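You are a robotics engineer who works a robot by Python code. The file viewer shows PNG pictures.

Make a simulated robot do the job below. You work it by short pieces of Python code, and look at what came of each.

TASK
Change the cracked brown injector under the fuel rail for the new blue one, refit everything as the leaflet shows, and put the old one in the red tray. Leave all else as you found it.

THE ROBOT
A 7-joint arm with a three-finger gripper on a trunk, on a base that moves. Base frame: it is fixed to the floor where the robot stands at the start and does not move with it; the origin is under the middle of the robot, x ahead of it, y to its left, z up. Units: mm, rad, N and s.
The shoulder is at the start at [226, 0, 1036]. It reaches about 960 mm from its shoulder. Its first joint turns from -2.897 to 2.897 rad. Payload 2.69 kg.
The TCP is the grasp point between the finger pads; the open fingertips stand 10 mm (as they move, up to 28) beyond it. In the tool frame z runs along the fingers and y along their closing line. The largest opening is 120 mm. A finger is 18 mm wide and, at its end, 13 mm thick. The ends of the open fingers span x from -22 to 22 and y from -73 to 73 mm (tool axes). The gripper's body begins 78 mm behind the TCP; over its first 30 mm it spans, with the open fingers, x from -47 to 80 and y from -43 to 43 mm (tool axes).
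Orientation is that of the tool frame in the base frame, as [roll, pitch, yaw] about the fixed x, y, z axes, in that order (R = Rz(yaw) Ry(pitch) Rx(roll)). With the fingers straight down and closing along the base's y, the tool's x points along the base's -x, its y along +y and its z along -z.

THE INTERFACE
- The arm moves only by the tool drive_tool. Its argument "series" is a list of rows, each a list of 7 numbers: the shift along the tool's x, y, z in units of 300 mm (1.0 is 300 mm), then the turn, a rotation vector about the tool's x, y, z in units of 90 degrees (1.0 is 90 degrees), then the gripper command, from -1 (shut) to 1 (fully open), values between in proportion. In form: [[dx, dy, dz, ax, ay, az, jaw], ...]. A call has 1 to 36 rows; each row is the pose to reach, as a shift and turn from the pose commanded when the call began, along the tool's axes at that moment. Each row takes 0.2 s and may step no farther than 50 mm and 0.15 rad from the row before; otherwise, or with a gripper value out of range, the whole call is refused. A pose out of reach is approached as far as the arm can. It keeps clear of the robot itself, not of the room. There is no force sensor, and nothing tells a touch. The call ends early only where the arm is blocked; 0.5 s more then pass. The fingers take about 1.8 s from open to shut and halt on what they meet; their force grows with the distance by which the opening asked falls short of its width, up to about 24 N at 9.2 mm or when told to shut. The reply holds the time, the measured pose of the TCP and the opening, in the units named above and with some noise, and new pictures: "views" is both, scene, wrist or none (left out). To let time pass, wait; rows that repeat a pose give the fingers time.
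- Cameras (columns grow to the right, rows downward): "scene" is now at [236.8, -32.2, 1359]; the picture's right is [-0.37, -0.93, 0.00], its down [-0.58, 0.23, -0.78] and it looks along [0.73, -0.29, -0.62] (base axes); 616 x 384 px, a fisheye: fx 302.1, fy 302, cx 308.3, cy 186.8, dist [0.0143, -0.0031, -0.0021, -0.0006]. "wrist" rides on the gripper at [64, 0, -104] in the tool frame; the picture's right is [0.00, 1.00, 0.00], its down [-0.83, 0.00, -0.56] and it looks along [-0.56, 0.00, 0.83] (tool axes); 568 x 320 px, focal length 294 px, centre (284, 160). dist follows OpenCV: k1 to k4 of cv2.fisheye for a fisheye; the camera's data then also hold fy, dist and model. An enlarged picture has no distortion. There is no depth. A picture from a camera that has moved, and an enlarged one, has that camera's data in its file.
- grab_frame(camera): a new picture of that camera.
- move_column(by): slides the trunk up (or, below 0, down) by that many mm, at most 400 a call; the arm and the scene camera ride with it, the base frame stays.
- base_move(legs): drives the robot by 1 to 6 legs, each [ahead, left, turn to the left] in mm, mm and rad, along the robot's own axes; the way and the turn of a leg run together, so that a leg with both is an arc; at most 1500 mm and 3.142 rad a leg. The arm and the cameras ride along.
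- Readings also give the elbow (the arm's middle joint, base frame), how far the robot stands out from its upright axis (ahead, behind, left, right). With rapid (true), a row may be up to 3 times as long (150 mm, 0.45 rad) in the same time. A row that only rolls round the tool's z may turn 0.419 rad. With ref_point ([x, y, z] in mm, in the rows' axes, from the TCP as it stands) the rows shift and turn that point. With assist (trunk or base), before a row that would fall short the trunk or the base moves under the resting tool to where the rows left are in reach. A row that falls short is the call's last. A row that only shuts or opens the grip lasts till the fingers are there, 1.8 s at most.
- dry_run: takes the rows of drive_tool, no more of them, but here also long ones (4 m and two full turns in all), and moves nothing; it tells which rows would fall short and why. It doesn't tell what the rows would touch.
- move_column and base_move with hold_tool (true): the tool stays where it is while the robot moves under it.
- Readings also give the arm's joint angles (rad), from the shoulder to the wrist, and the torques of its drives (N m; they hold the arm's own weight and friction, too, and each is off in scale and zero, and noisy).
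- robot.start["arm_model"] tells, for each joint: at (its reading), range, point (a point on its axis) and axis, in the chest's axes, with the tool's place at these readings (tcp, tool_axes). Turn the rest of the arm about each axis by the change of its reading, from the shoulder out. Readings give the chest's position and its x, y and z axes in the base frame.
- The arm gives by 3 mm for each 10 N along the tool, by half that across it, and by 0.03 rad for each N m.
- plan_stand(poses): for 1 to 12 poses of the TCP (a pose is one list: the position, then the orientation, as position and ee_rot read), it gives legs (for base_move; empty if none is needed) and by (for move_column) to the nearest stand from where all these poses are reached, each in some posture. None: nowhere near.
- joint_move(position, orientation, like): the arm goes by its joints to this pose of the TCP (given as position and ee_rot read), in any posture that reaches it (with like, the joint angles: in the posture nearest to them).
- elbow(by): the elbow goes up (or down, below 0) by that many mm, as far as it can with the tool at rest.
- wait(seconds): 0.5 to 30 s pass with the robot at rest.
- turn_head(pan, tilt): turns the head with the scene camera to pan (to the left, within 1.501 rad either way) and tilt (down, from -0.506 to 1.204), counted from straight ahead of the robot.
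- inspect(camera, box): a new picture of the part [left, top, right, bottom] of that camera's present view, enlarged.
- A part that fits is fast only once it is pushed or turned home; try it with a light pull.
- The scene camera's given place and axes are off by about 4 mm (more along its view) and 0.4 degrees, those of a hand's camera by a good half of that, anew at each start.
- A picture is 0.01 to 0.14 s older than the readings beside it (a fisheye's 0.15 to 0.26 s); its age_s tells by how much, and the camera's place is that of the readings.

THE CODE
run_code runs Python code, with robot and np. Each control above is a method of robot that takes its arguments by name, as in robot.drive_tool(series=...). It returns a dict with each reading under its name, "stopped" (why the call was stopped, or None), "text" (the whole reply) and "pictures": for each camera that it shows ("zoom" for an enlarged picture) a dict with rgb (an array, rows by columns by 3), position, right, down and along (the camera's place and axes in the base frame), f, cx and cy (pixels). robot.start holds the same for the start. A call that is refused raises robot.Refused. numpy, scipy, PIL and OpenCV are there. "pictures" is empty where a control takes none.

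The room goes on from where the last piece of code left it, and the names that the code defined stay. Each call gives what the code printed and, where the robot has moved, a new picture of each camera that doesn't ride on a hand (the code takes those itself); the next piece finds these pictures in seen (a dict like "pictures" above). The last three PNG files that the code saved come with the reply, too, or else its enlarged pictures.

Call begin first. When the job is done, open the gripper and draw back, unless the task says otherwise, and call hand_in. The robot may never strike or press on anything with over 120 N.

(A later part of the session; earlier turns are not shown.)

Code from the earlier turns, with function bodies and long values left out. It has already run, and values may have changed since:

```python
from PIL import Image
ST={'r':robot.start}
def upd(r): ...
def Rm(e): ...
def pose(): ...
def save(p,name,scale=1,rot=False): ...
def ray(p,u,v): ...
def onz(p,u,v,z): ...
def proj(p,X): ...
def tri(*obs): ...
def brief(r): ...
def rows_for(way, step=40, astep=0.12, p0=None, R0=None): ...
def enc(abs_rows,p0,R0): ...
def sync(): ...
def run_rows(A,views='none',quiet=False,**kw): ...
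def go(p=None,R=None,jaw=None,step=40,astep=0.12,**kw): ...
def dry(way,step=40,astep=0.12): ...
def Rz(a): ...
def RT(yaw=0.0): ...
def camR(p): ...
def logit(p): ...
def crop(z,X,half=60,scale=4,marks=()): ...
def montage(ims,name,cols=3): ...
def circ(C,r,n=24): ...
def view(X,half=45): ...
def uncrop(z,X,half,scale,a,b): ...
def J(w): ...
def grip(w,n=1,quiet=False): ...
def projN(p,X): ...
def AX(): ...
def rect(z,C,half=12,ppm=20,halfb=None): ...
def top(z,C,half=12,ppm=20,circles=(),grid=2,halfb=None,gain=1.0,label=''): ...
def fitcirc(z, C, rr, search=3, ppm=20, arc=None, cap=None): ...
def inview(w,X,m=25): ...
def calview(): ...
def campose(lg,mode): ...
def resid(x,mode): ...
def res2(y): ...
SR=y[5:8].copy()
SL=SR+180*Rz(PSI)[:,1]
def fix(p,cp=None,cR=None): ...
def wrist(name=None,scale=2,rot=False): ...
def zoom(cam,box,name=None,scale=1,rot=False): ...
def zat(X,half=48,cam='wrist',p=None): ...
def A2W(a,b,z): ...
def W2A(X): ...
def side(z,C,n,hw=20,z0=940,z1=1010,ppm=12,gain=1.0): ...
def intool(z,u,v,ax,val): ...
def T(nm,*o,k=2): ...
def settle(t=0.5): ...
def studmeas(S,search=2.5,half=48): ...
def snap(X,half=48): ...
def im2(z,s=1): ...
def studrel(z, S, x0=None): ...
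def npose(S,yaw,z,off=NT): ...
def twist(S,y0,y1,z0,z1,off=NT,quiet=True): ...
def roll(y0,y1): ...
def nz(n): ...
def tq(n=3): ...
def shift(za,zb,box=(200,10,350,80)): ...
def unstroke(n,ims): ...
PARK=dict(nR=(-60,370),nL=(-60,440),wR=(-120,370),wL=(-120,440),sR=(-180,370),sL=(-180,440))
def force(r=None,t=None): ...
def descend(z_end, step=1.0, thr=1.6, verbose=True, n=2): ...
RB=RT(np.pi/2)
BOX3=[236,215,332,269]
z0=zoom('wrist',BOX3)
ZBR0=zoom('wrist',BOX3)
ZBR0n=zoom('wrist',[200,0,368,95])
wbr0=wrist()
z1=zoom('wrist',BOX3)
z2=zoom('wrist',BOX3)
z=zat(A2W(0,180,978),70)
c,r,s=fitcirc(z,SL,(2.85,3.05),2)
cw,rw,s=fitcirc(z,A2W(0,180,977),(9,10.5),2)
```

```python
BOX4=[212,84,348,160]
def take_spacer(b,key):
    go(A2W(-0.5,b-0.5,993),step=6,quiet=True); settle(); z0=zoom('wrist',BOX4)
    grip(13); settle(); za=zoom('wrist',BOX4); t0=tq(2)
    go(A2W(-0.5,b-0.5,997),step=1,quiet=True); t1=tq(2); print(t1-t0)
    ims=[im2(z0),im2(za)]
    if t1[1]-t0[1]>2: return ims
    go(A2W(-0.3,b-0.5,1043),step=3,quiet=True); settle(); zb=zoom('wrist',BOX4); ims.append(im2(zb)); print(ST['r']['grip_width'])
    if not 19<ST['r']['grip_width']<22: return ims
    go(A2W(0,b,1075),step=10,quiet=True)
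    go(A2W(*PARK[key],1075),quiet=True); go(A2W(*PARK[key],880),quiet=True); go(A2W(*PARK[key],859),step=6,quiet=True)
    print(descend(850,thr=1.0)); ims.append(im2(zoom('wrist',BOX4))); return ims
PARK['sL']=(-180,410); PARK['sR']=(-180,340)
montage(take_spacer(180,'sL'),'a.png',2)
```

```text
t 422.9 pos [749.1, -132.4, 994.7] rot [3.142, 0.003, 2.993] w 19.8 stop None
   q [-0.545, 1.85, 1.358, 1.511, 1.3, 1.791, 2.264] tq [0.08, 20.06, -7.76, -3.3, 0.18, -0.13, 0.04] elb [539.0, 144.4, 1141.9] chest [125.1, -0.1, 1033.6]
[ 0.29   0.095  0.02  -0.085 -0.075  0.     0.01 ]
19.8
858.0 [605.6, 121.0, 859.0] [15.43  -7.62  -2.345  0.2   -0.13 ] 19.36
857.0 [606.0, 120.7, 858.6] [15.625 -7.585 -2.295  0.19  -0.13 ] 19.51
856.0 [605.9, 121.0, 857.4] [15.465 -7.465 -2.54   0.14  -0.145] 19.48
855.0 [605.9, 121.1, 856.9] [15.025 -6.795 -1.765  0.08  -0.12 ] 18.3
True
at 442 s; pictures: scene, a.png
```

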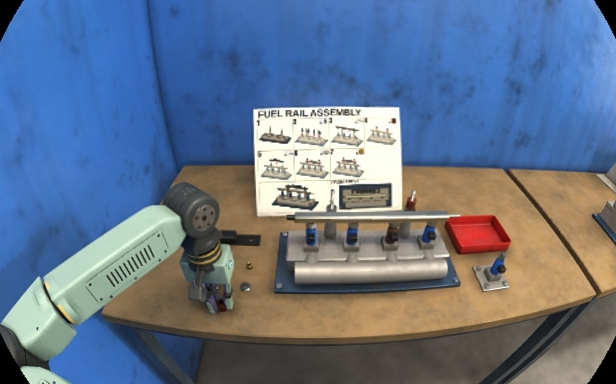

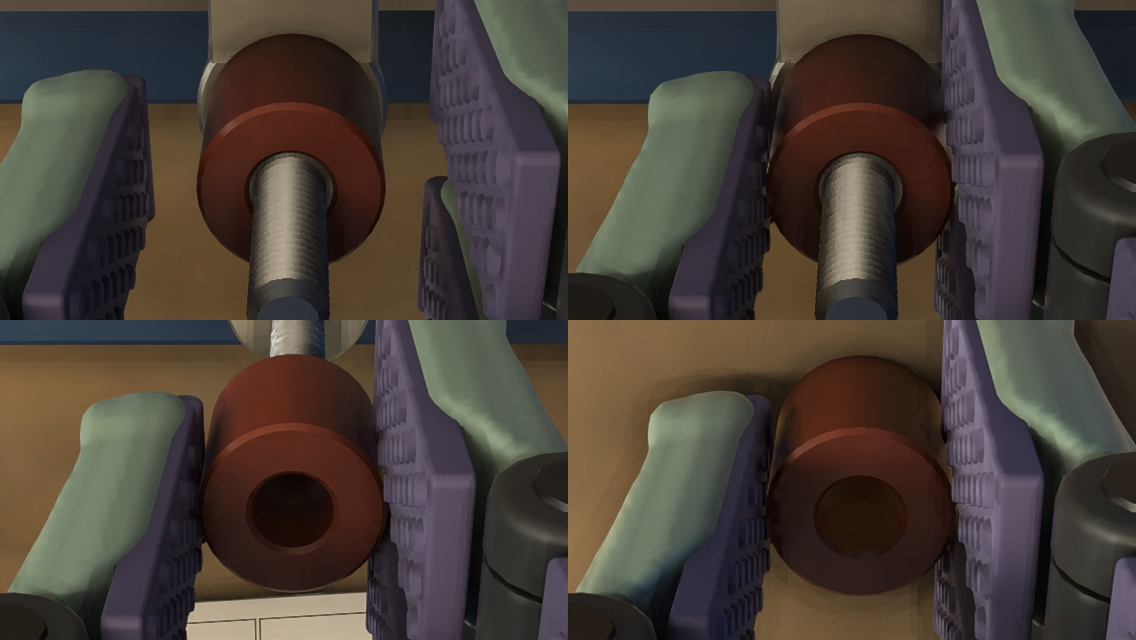

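```python
go(A2W(*PARK['sL'],855.6),quiet=True); grip(32,quiet=True); settle()
go(A2W(*PARK['sL'],895),step=10,quiet=True); go(A2W(*PARK['sL'],1060),quiet=True)
go(A2W(0,0,1060),quiet=True); go(A2W(0,0,1030),step=15,quiet=True); settle()
z=zat(A2W(0,0,978),70); c,r,s=fitcirc(z,SR,(2.85,3.05),2); print('stud',W2A(c),r,s)
cw,rw,s=fitcirc(z,A2W(0,0,976.5),(10,10.7),2); print('spacer',W2A(cw),rw,s)
if np.abs(W2A(cw)[:2]).max()<2: montage(take_spacer(0,'sR'),'a.png',2)
```

```text
stud [  -0.85    -0.525 1001.627] 2.95 3.2230244984841274
spacer [ -1.425  -0.45  976.5  ] 10.424999999999999 2.5614337371382914
t 453.6 pos [721.6, -310.5, 994.2] rot [3.14, 0.001, 2.991] w 20.0 stop None
   q [-0.131, 1.936, 1.517, 1.302, 1.234, 1.714, 2.086] tq [-0.13, 22.12, -7.41, -4.24, 0.18, -0.16, -0.04] elb [562.8, 7.4, 1167.5] chest [126.2, 0.2, 1035.9]
[ 0.1    0.135  0.15  -0.27  -0.025 -0.045 -0.02 ]
20.0
858.0 [594.6, 52.8, 858.6] [14.785 -7.185 -2.45   0.17  -0.13 ] 18.66
857.0 [593.9, 51.5, 857.8] [14.88  -7.42  -2.435  0.18  -0.12 ] 18.81
856.0 [593.9, 51.6, 857.6] [14.725 -6.5   -1.905  0.05  -0.155] 18.01
855.0 [593.9, 51.6, 857.6] [13.95  -5.825 -1.645  0.095 -0.08 ] 16.85
True
at 473 s; pictures: scene, a.png
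```

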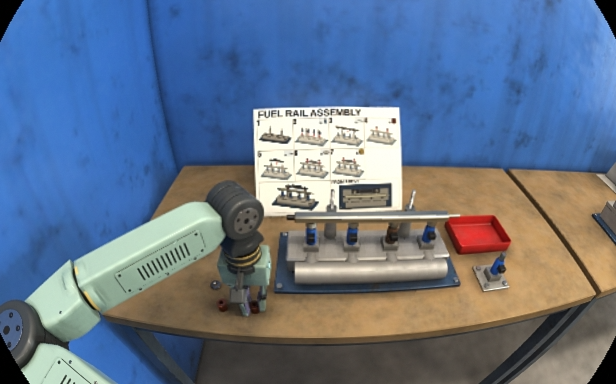

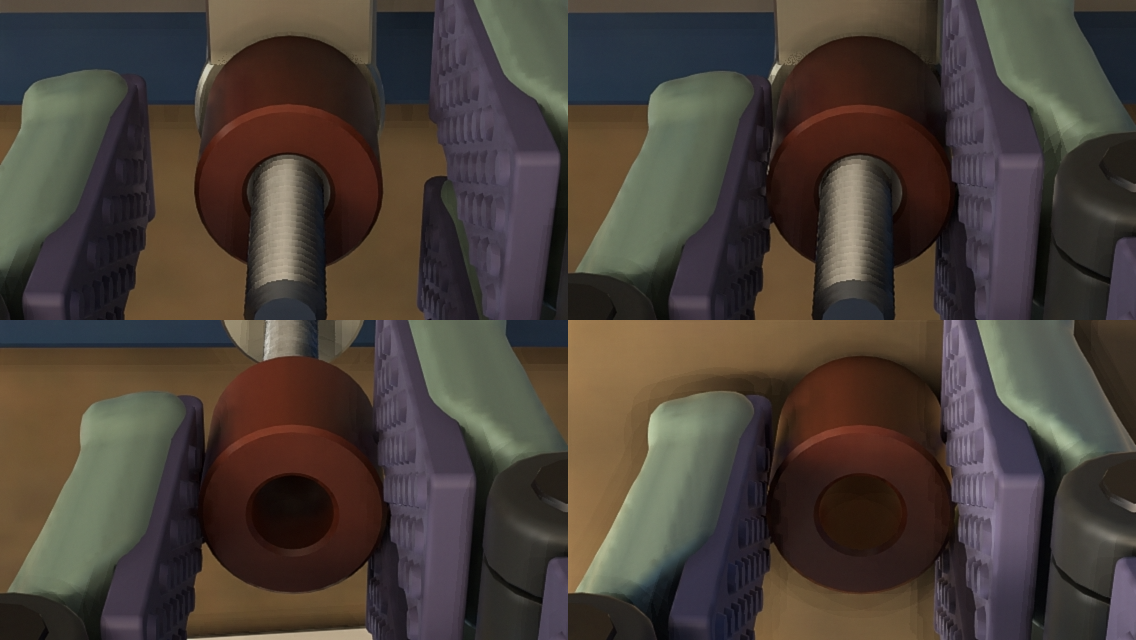

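```python
go(A2W(*PARK['sR'],856.4),quiet=True); grip(32,quiet=True); settle()
go(A2W(*PARK['sR'],895),step=10,quiet=True); go(A2W(*PARK['sR'],1060),quiet=True); grip(120,quiet=True)
ims=[];RW=[]
for b in (210,90,-30):
    go(A2W(-45,b,1060),quiet=True); settle(); z=zoom('wrist',[144,0,424,158]); RW.append(z)
    ims.append(top(z,A2W(-25,b,971),45,6,halfb=90,grid=10))
    if b==90: w=wrist('b.png',2)
montage(ims,'a.png',1)
```

```text
at 484 s; pictures: scene, b.png, a.png
```

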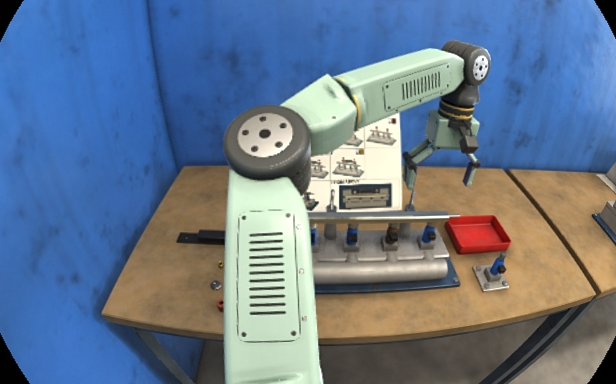

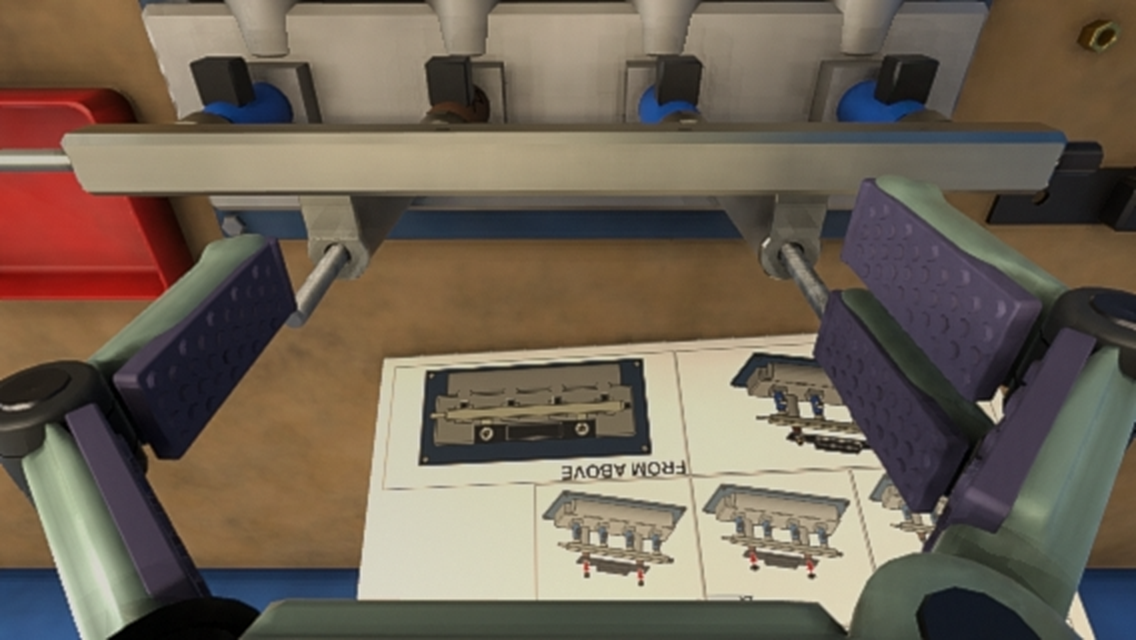

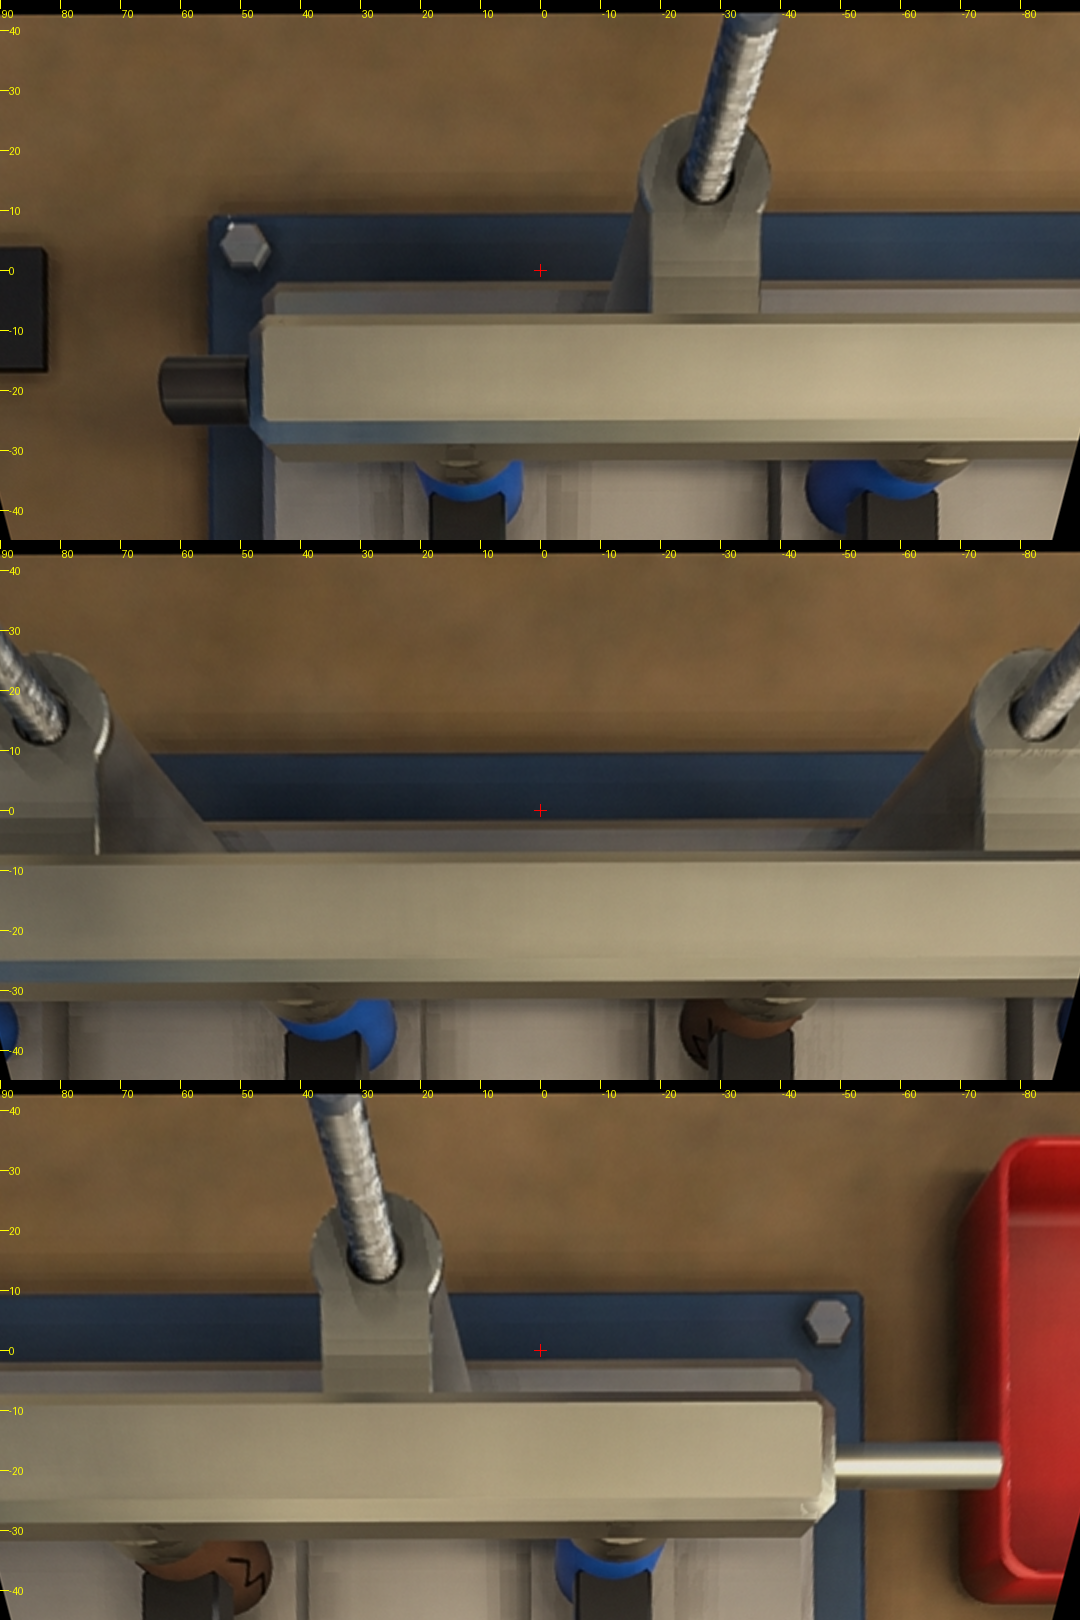

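```python
grip(38,quiet=True)
go(A2W(-41.5,90,1060),RB,quiet=True); go(A2W(-41.5,90,1010),step=15,quiet=True); go(A2W(-41.5,90,979.5),step=6,quiet=True); settle()
w0=wrist()
grip(0); settle(); WRL0=wrist(); BOX5=[196,205,324,290]; ZRL0=zoom('wrist',BOX5); ZRL0n=zoom('wrist',[220,0,348,72])
t0=tq(); print(t0)
montage([im2(w0,1.5),im2(WRL0,1.5),im2(ZRL0,1.5),im2(ZRL0n,1.5)],'a.png',2)
```

```text
t 493.1 pos [695.1, -215.5, 981.5] rot [3.139, -0.002, -1.72] w 22.1 stop None
   q [-0.438, 1.941, 1.45, 1.623, 1.192, 1.663, 0.494] tq [-0.24, 18.63, -7.78, -4.11, -0.09, -0.08, -0.01] elb [547.6, 112.4, 1169.0] chest [126.4, 0.8, 1034.8]
[-0.03  18.803 -7.663 -4.453 -0.087 -0.013 -0.013]
at 495 s; pictures: scene, a.png
```

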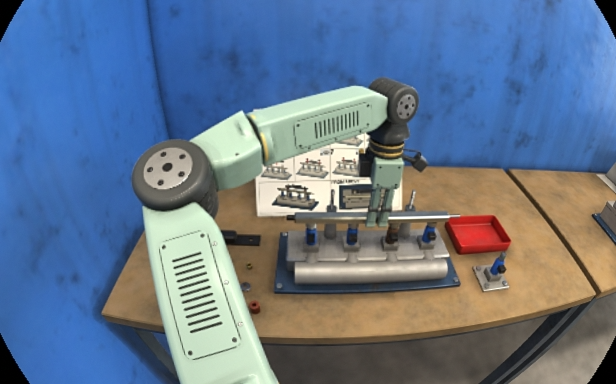

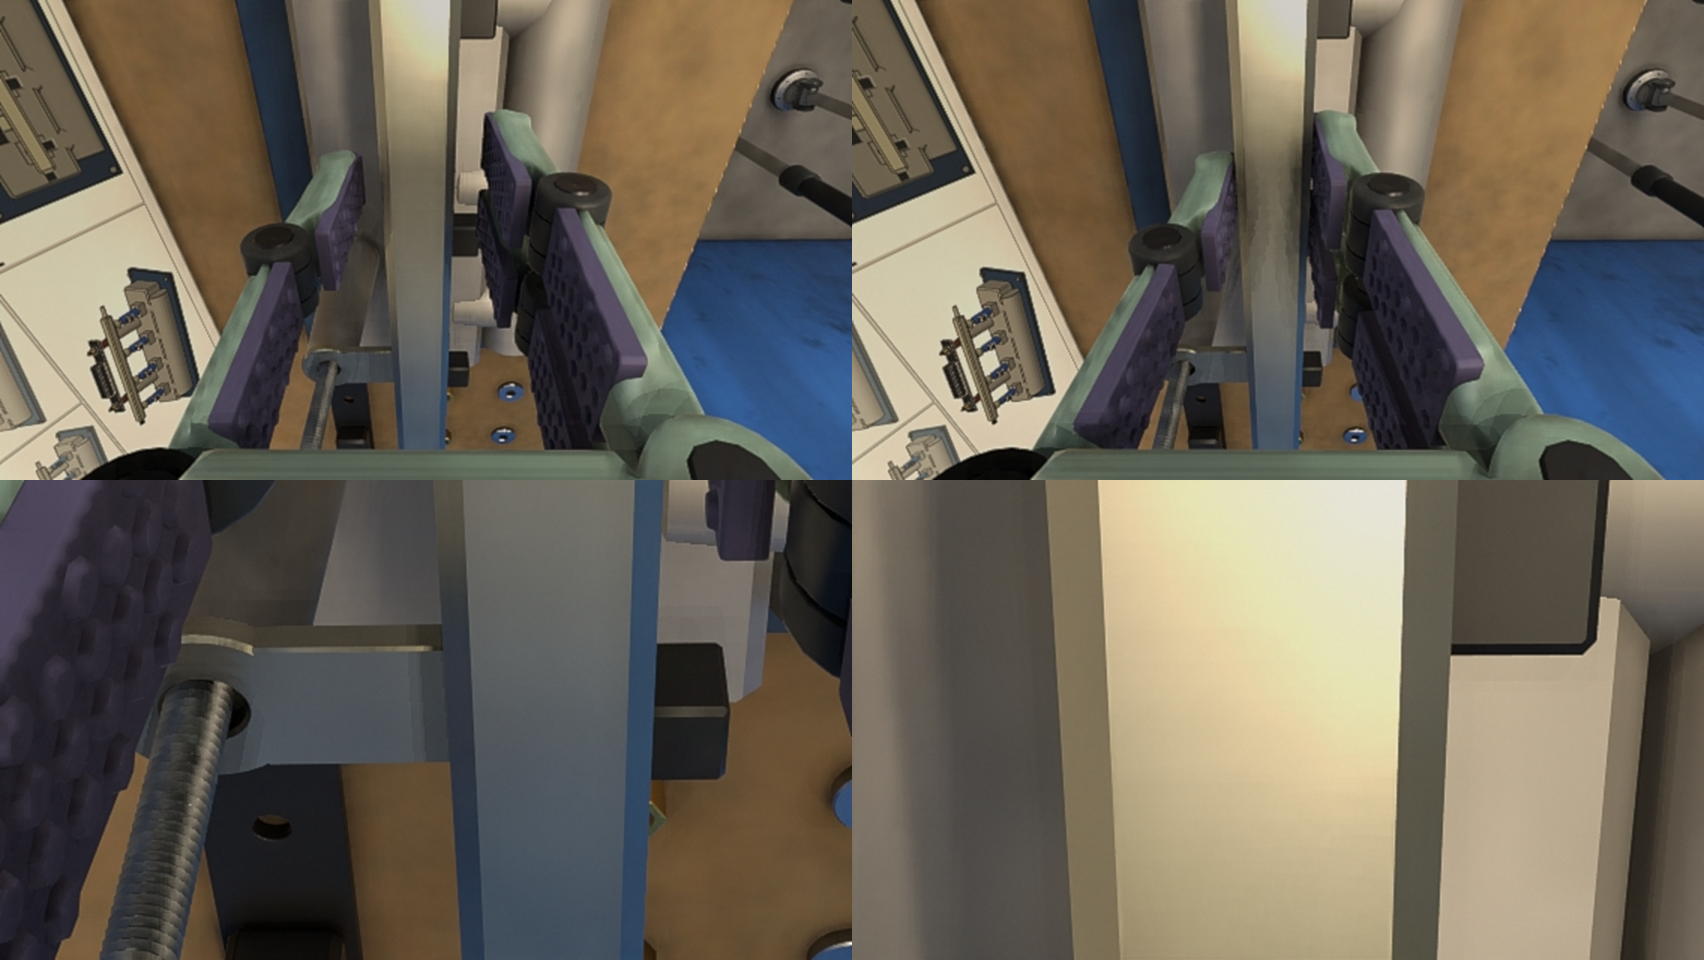

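```python
SBOX=[285,170,465,270]
def sz(box=SBOX,rows=None):
    z=zoom('scene',box); return z
def midcrop(z,h0=130,h1=490,s=1.5):
    im=Image.fromarray(z['rgb'][h0:h1]); return im.resize((int(im.width*s),int(im.height*s)),Image.LANCZOS)
SRL0=sz(); SRL0a=sz([295,180,370,255]); SRL0b=sz([380,180,455,255])
for dz in (1.5,3,4.5,6):
    go(A2W(-41.5,90,979.5+dz),quiet=True); t=tq(2); print(dz,ST['r']['position'],ST['r']['grip_width'],t-t0)
s1=sz(); z1=zoom('wrist',BOX5)
montage([midcrop(SRL0),midcrop(s1),im2(z1,1.5)],'a.png',2)
montage([im2(SRL0a,1.3),im2(SRL0b,1.3)],'b.png',2)
```

```text
1.5 [694.9, -215.5, 981.5] 22.1 [ 0.3    0.582 -0.737  0.308 -0.458  0.333 -0.002]
3 [695.3, -215.2, 981.6] 22.1 [ 0.035  1.792 -1.567 -0.237 -0.468  0.418  0.048]
4.5 [695.1, -214.8, 983.5] 22.1 [-0.21   1.792 -1.932 -0.007 -0.448  0.483  0.058]
6 [694.5, -215.1, 984.9] 22.1 [ 0.115  1.597 -1.107 -1.147  0.157 -0.157 -0.007]
at 501 s; pictures: scene, a.png, b.png
```

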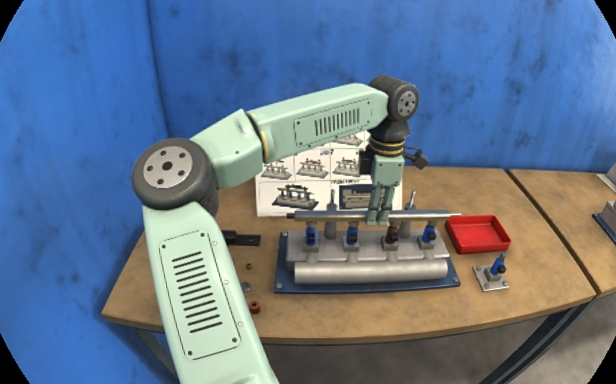

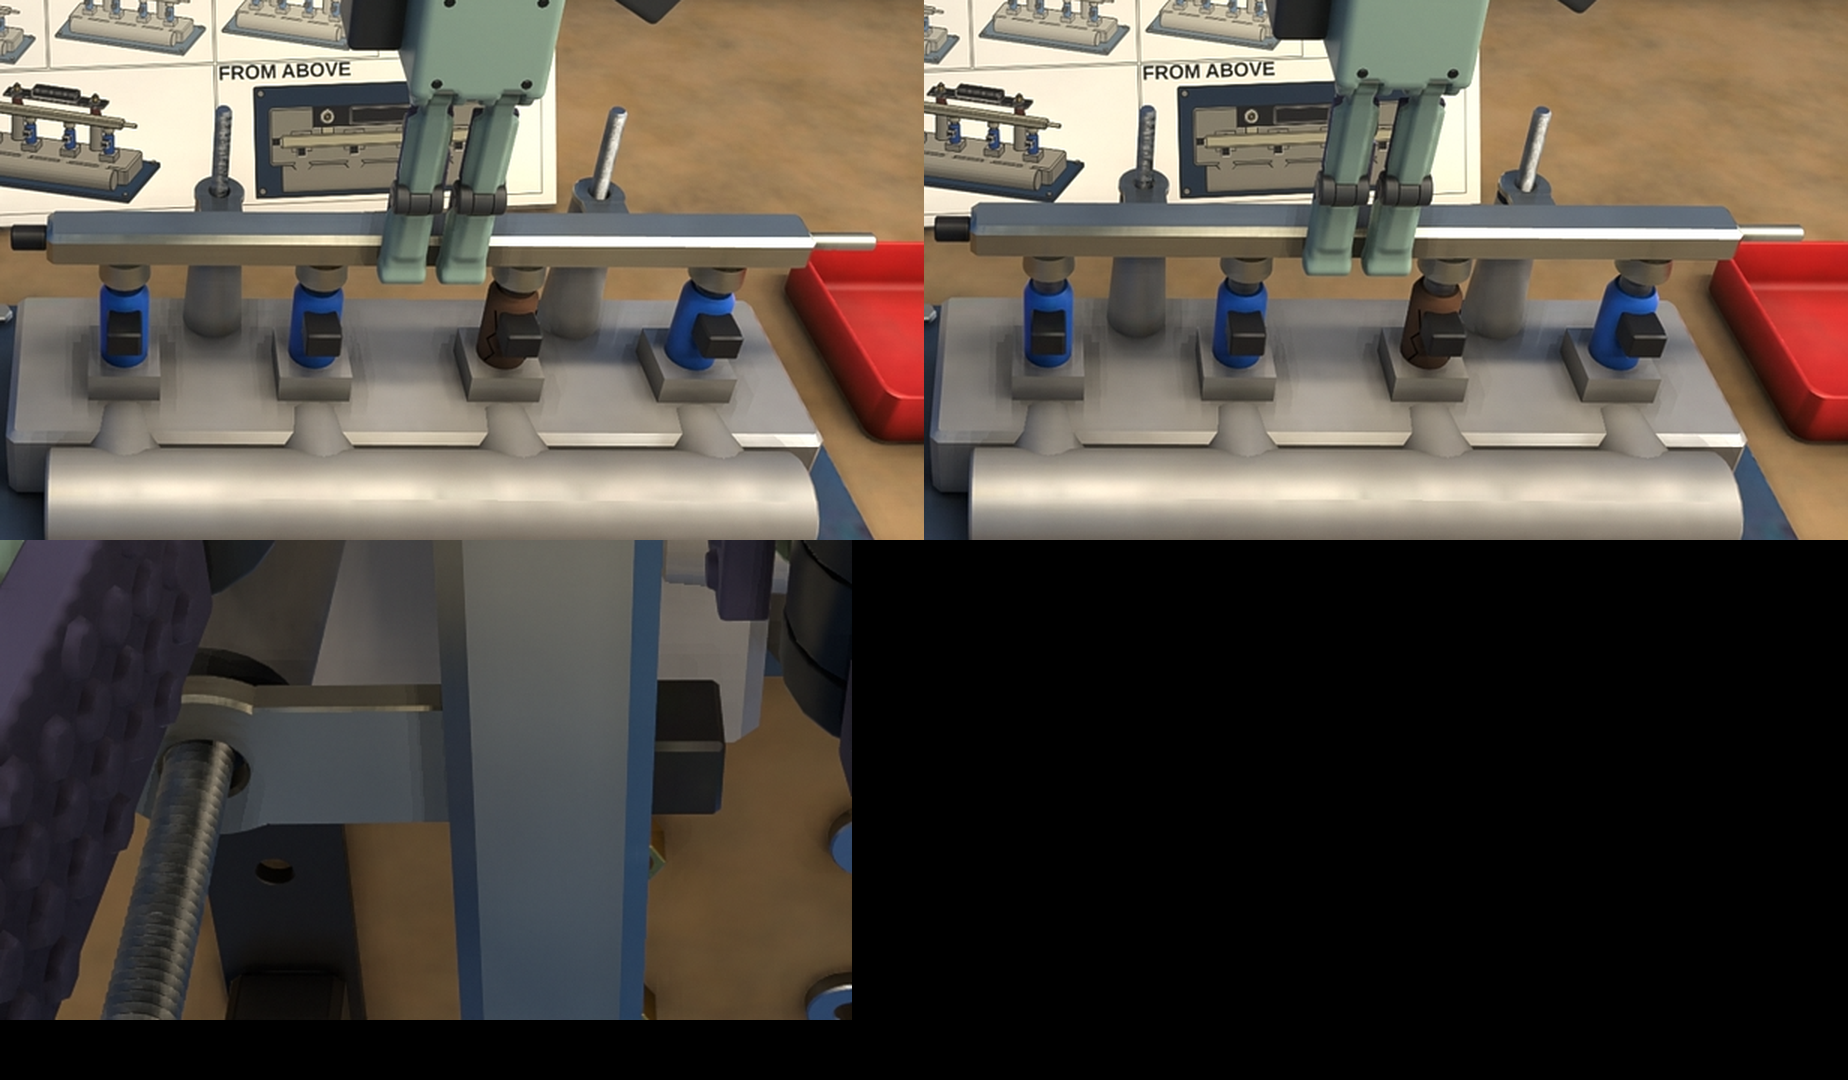

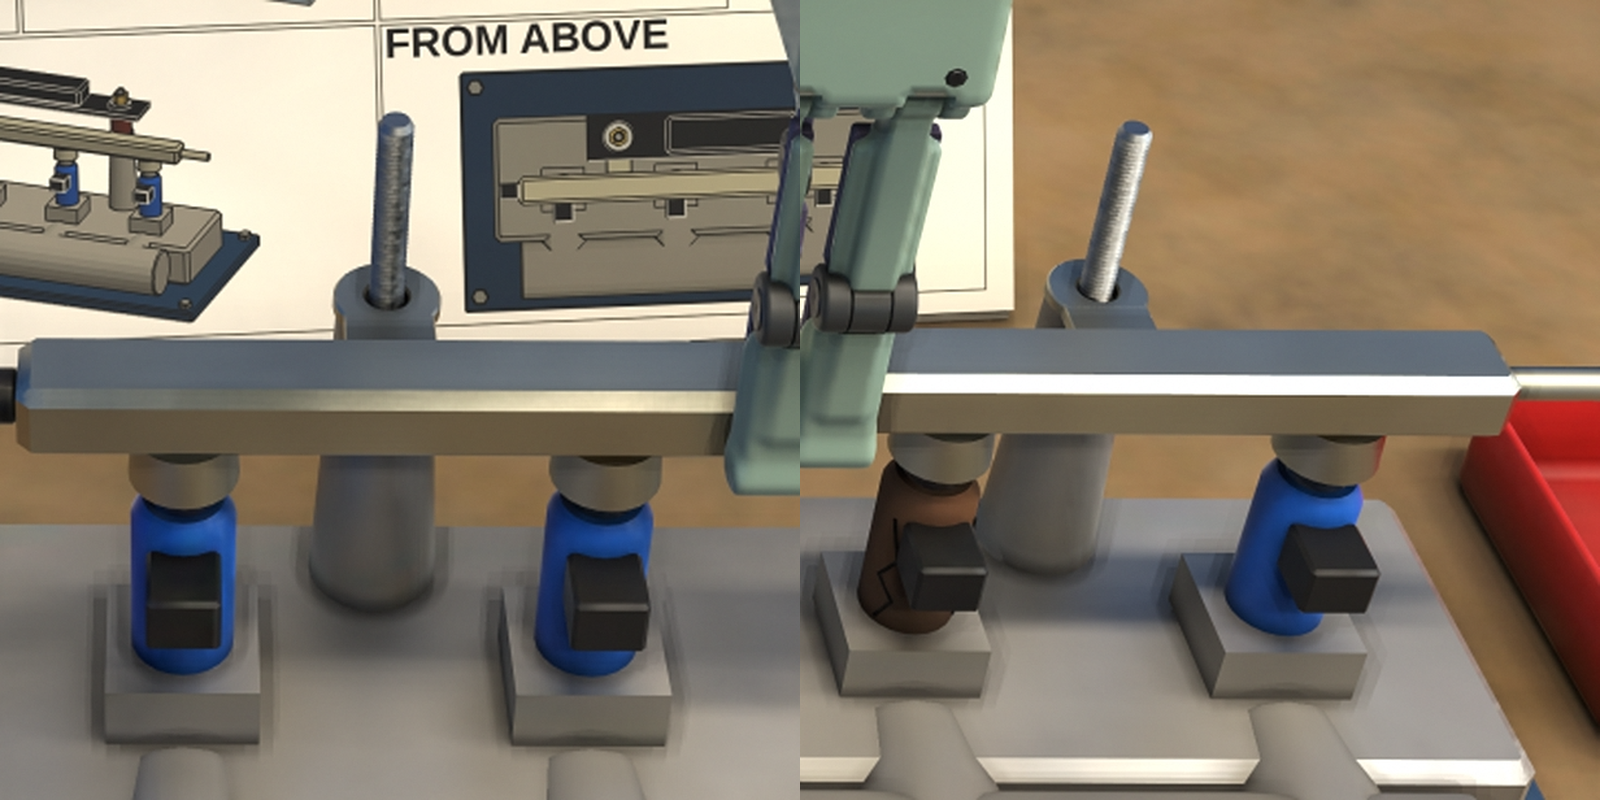

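```python
REF={}
ims=[];ims2=[]
for dz in (14,24,36,46,52,58):
    r=go(A2W(-41.5,90,979.5+dz),step=2,quiet=True); t=tq(2); print(dz,ST['r']['position'],ST['r']['grip_width'],t-t0)
    REF[dz]=dict(w=zoom('wrist',BOX5),a=sz([300,165,364,229]),b=sz([380,165,444,229]))
    if t[1]-t0[1]>5 or r['stopped']: break
ks=list(REF)[-3:]
montage([im2(REF[k]['w']) for k in REF],'a.png',3)
montage([im2(REF[k][s]) for s in 'ab' for k in ks],'b.png',3)
```

```text
14 [694.8, -215.4, 994.4] 22.1 [ 0.16   1.402 -1.357 -1.762  0.242 -0.177 -0.022]
24 [694.5, -215.9, 1002.6] 22.1 [ 0.035  1.517 -1.122 -1.532  0.202 -0.147 -0.017]
36 [695.3, -215.0, 1017.2] 22.1 [-0.065  1.342 -1.162 -1.112 -0.058  0.018  0.053]
46 [694.7, -215.6, 1025.8] 22.1 [ 0.02   1.587 -1.082 -0.542 -0.298  0.218  0.068]
52 [693.5, -214.8, 1032.2] 22.1 [-0.11   1.337 -0.837 -1.712  0.207 -0.157 -0.067]
58 [694.2, -214.9, 1037.4] 22.1 [-0.055  1.402 -0.812 -1.772  0.192 -0.172 -0.007]
at 514 s; pictures: scene, a.png, b.png
```

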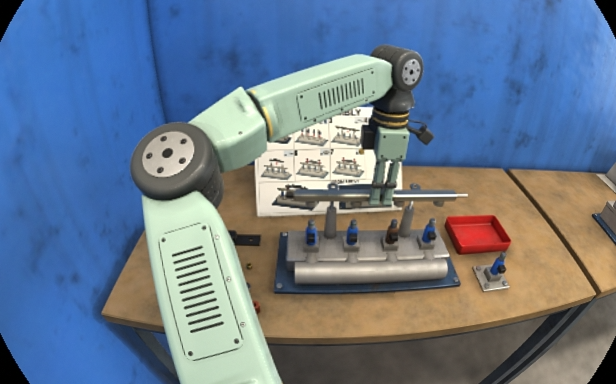

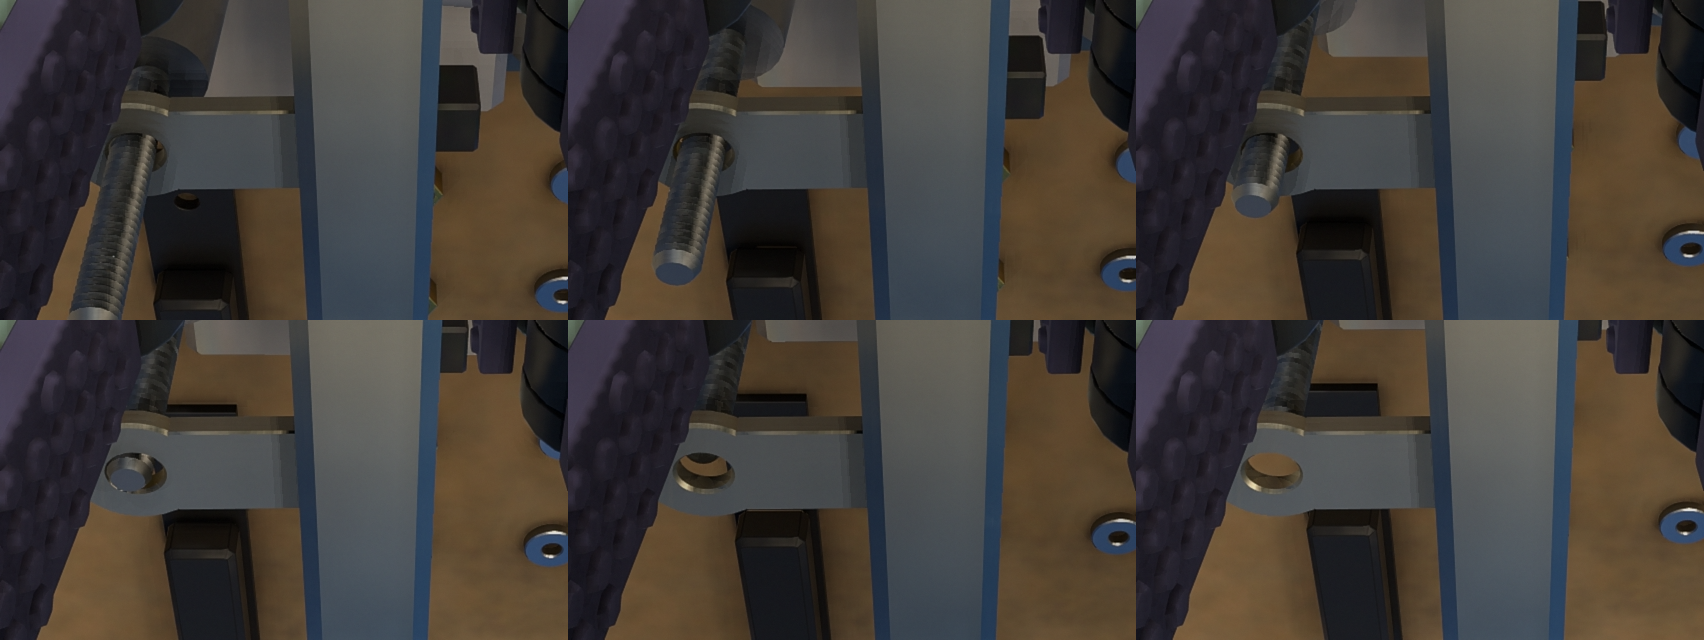

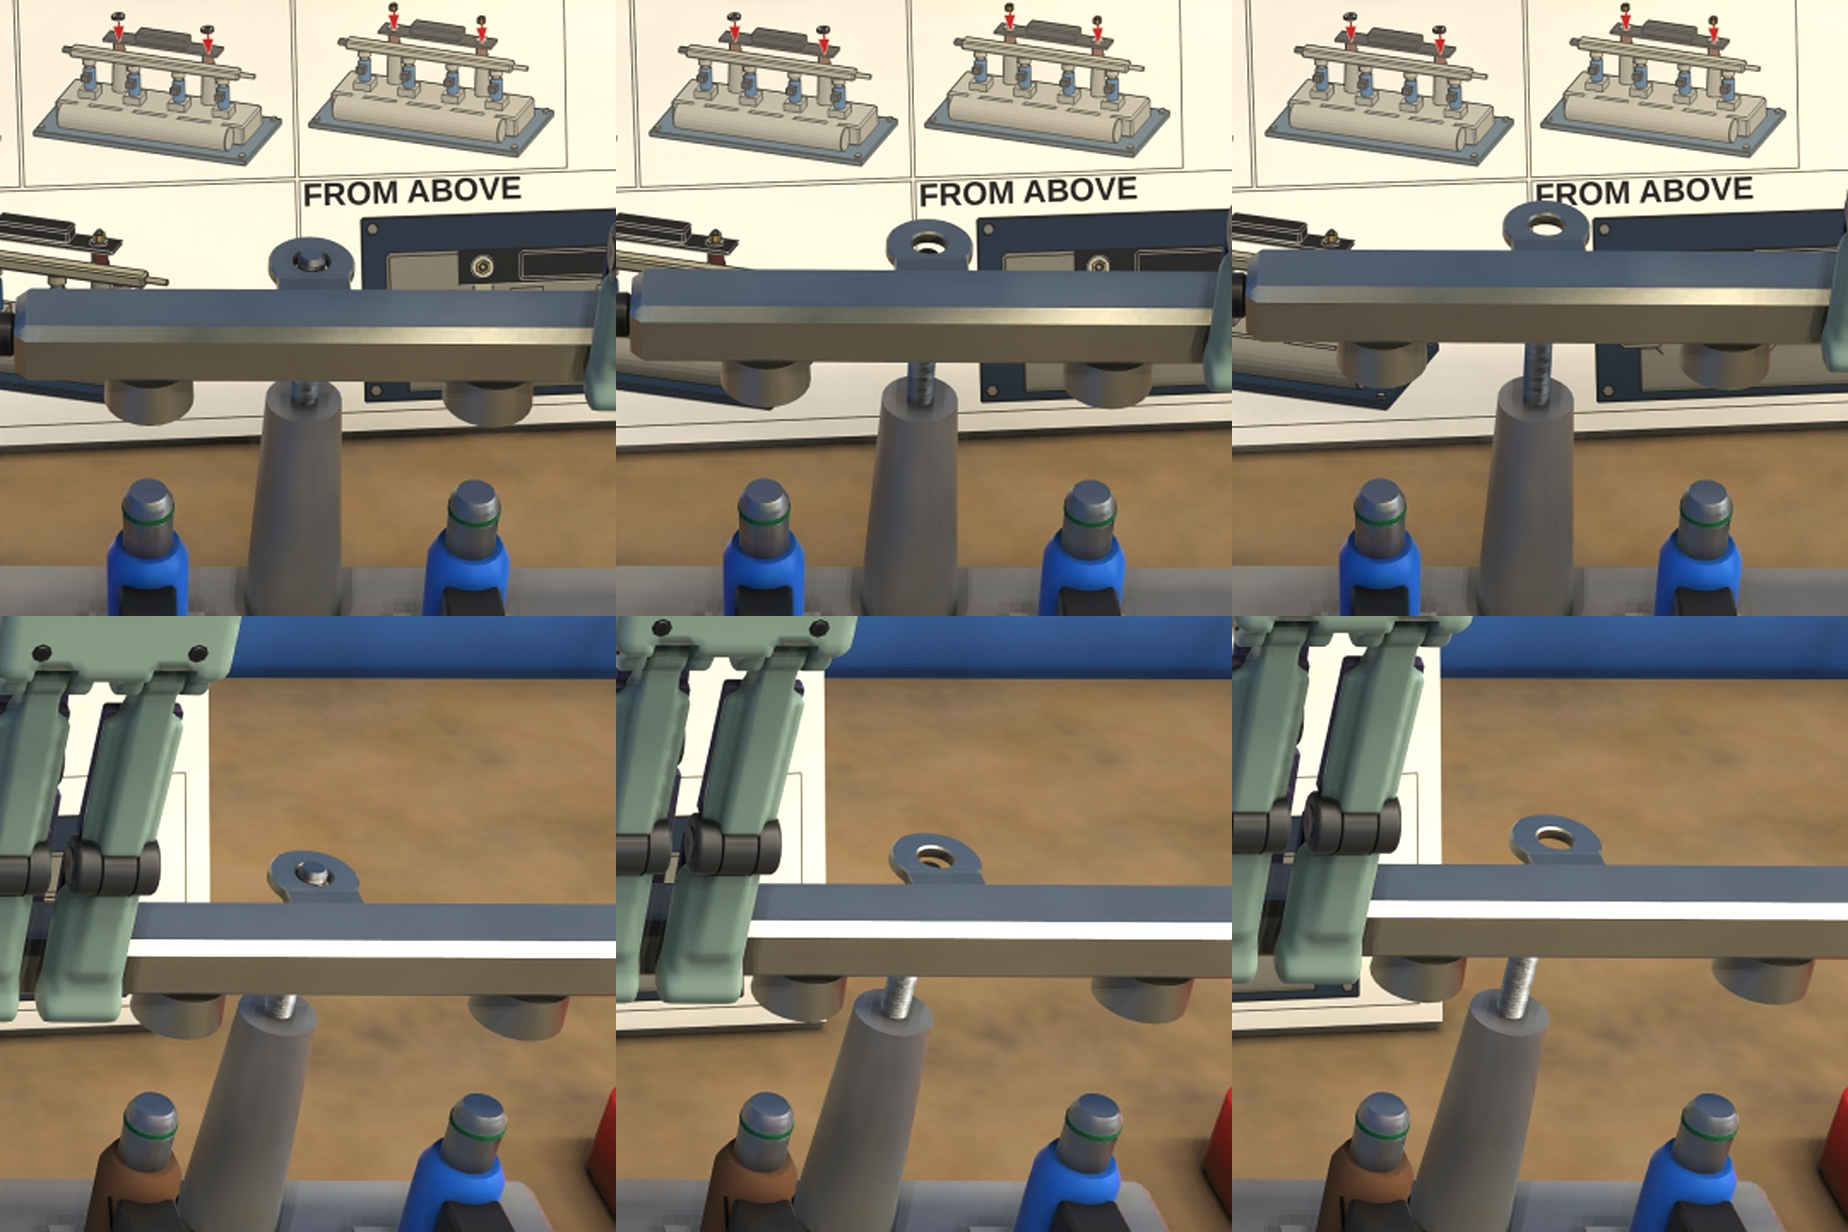

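```python
for uv in [(709,2),(665,325)]: print('edge',W2A(onz(WRL0,uv[0]/1.5,uv[1]/1.5,818)))
PARK['rail']=(-193,90)
dry([(A2W(*PARK['rail'],1050),None,None),(A2W(*PARK['rail'],850),None,None)])
go(A2W(-41.5,90,1050),step=6,quiet=True); go(A2W(*PARK['rail'],1050),step=20,quiet=True); r=go(A2W(*PARK['rail'],900),step=20); settle()
w=wrist('a.png',1.5)
```

```text
edge [-193.279   50.883  818.   ]
edge [-241.235  287.35   818.   ]
every row is in reach
t 519.8 pos [542.9, -193.6, 902.0] rot [3.14, -0.002, -1.722] w 22.1 stop None
   q [-0.609, 1.847, 1.408, 2.215, 1.253, 1.531, 0.101] tq [-0.22, 15.73, -8.22, -5.48, 0.06, -0.1, -0.06] elb [528.2, 168.6, 1138.4] chest [125.5, -0.6, 1036.0]
at 520 s; pictures: scene, a.png
```

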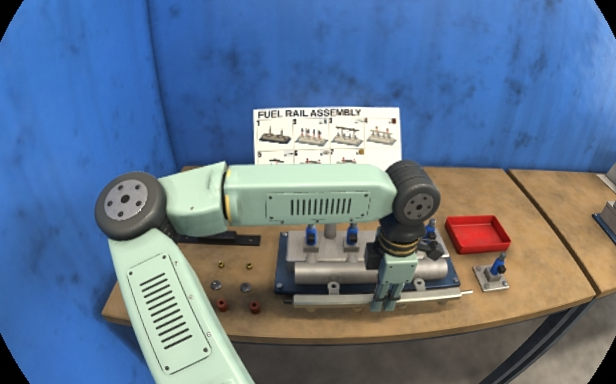

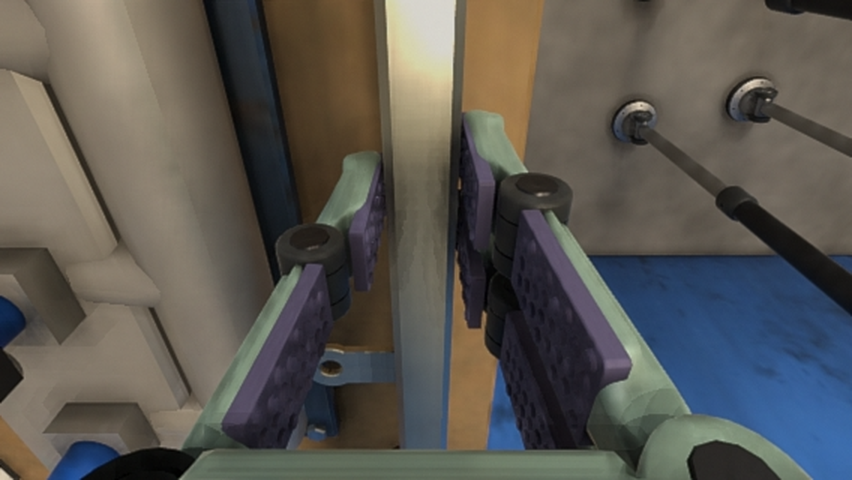

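```python
e=[W2A(onz(w,uv[0]/1.5,uv[1]/1.5,818)) for uv in [(543,2),(490,445),(262,2)]]; print(e)
if e[0][0]<-230:
    go(A2W(*PARK['rail'],868),step=6,quiet=True)
    print(descend(850,thr=1.3))
z=zoom('wrist',BOX5); s=sz([285,270,475,330])
montage([im2(z),im2(wrist()),im2(s)],'a.png')
```

```text
[array([-238.144,   43.599,  818.   ]), array([-241.896,  330.822,  818.   ]), array([-133.426,   43.758,  818.   ])]
867.0 [544.9, -193.7, 866.8] [15.345 -8.065 -3.905  0.145 -0.13 ] 20.5
866.0 [545.1, -194.2, 866.3] [15.025 -7.9   -4.075  0.145 -0.22 ] 20.25
865.0 [544.5, -194.1, 865.9] [15.16  -8.235 -4.13   0.115 -0.22 ] 20.52
864.0 [546.2, -193.1, 865.2] [15.26  -8.39  -3.89   0.135 -0.165] 20.5
863.0 [544.7, -193.0, 863.5] [15.04  -8.29  -3.95   0.095 -0.16 ] 20.29
862.0 [544.3, -193.0, 863.0] [15.135 -8.5   -4.225  0.14  -0.18 ] 20.64
861.0 [543.9, -192.9, 862.7] [15.315 -8.495 -3.575  0.115 -0.165] 20.37
860.0 [545.1, -193.3, 862.3] [14.99  -8.165 -3.85   0.13  -0.15 ] 20.13
859.0 [543.5, -192.0, 861.4] [14.65  -7.37  -3.365  0.085 -0.11 ] 19.22
858.0 [543.5, -192.0, 861.4] [14.5   -7.16  -3.24   0.14  -0.165] 18.92
True
at 536 s; pictures: scene, a.png
```

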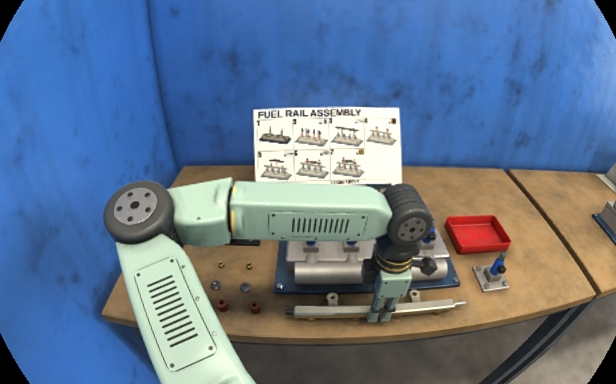

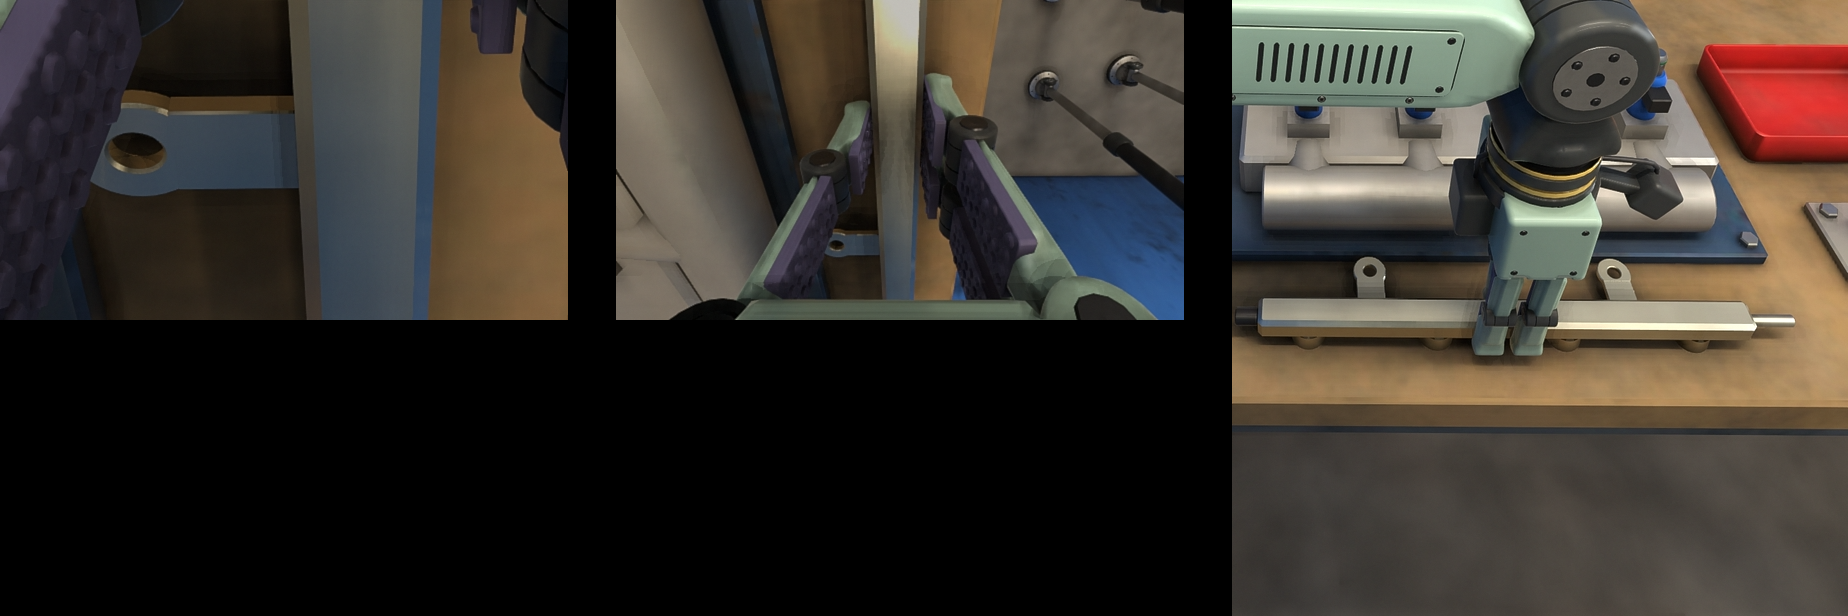

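```python
grip(24,quiet=True); settle(); grip(38,quiet=True); settle(1); ZRLp=zoom('wrist',BOX5)
go(A2W(*PARK['rail'],900),step=8,quiet=True); settle(); w=wrist()
go(A2W(*PARK['rail'],1050),quiet=True)
go(A2W(-60,45,1050),RT(0),quiet=True); go(A2W(-41.5,45,1010),step=15,quiet=True); settle()
IO=A2W(-41.5,45,948)
zi1=zat(A2W(-41.5,45,930),70)
go(A2W(-100,45,1010),step=20,quiet=True); settle(); zi2=zat(A2W(-41.5,45,925),70)
montage([im2(ZRLp),im2(w),im2(zi1),im2(zi2)],'a.png',2)
montage([im2(zi1,1.6),im2(zi2,1.6)],'b.png',2)
```

```text
at 549 s; pictures: scene, a.png, b.png
```

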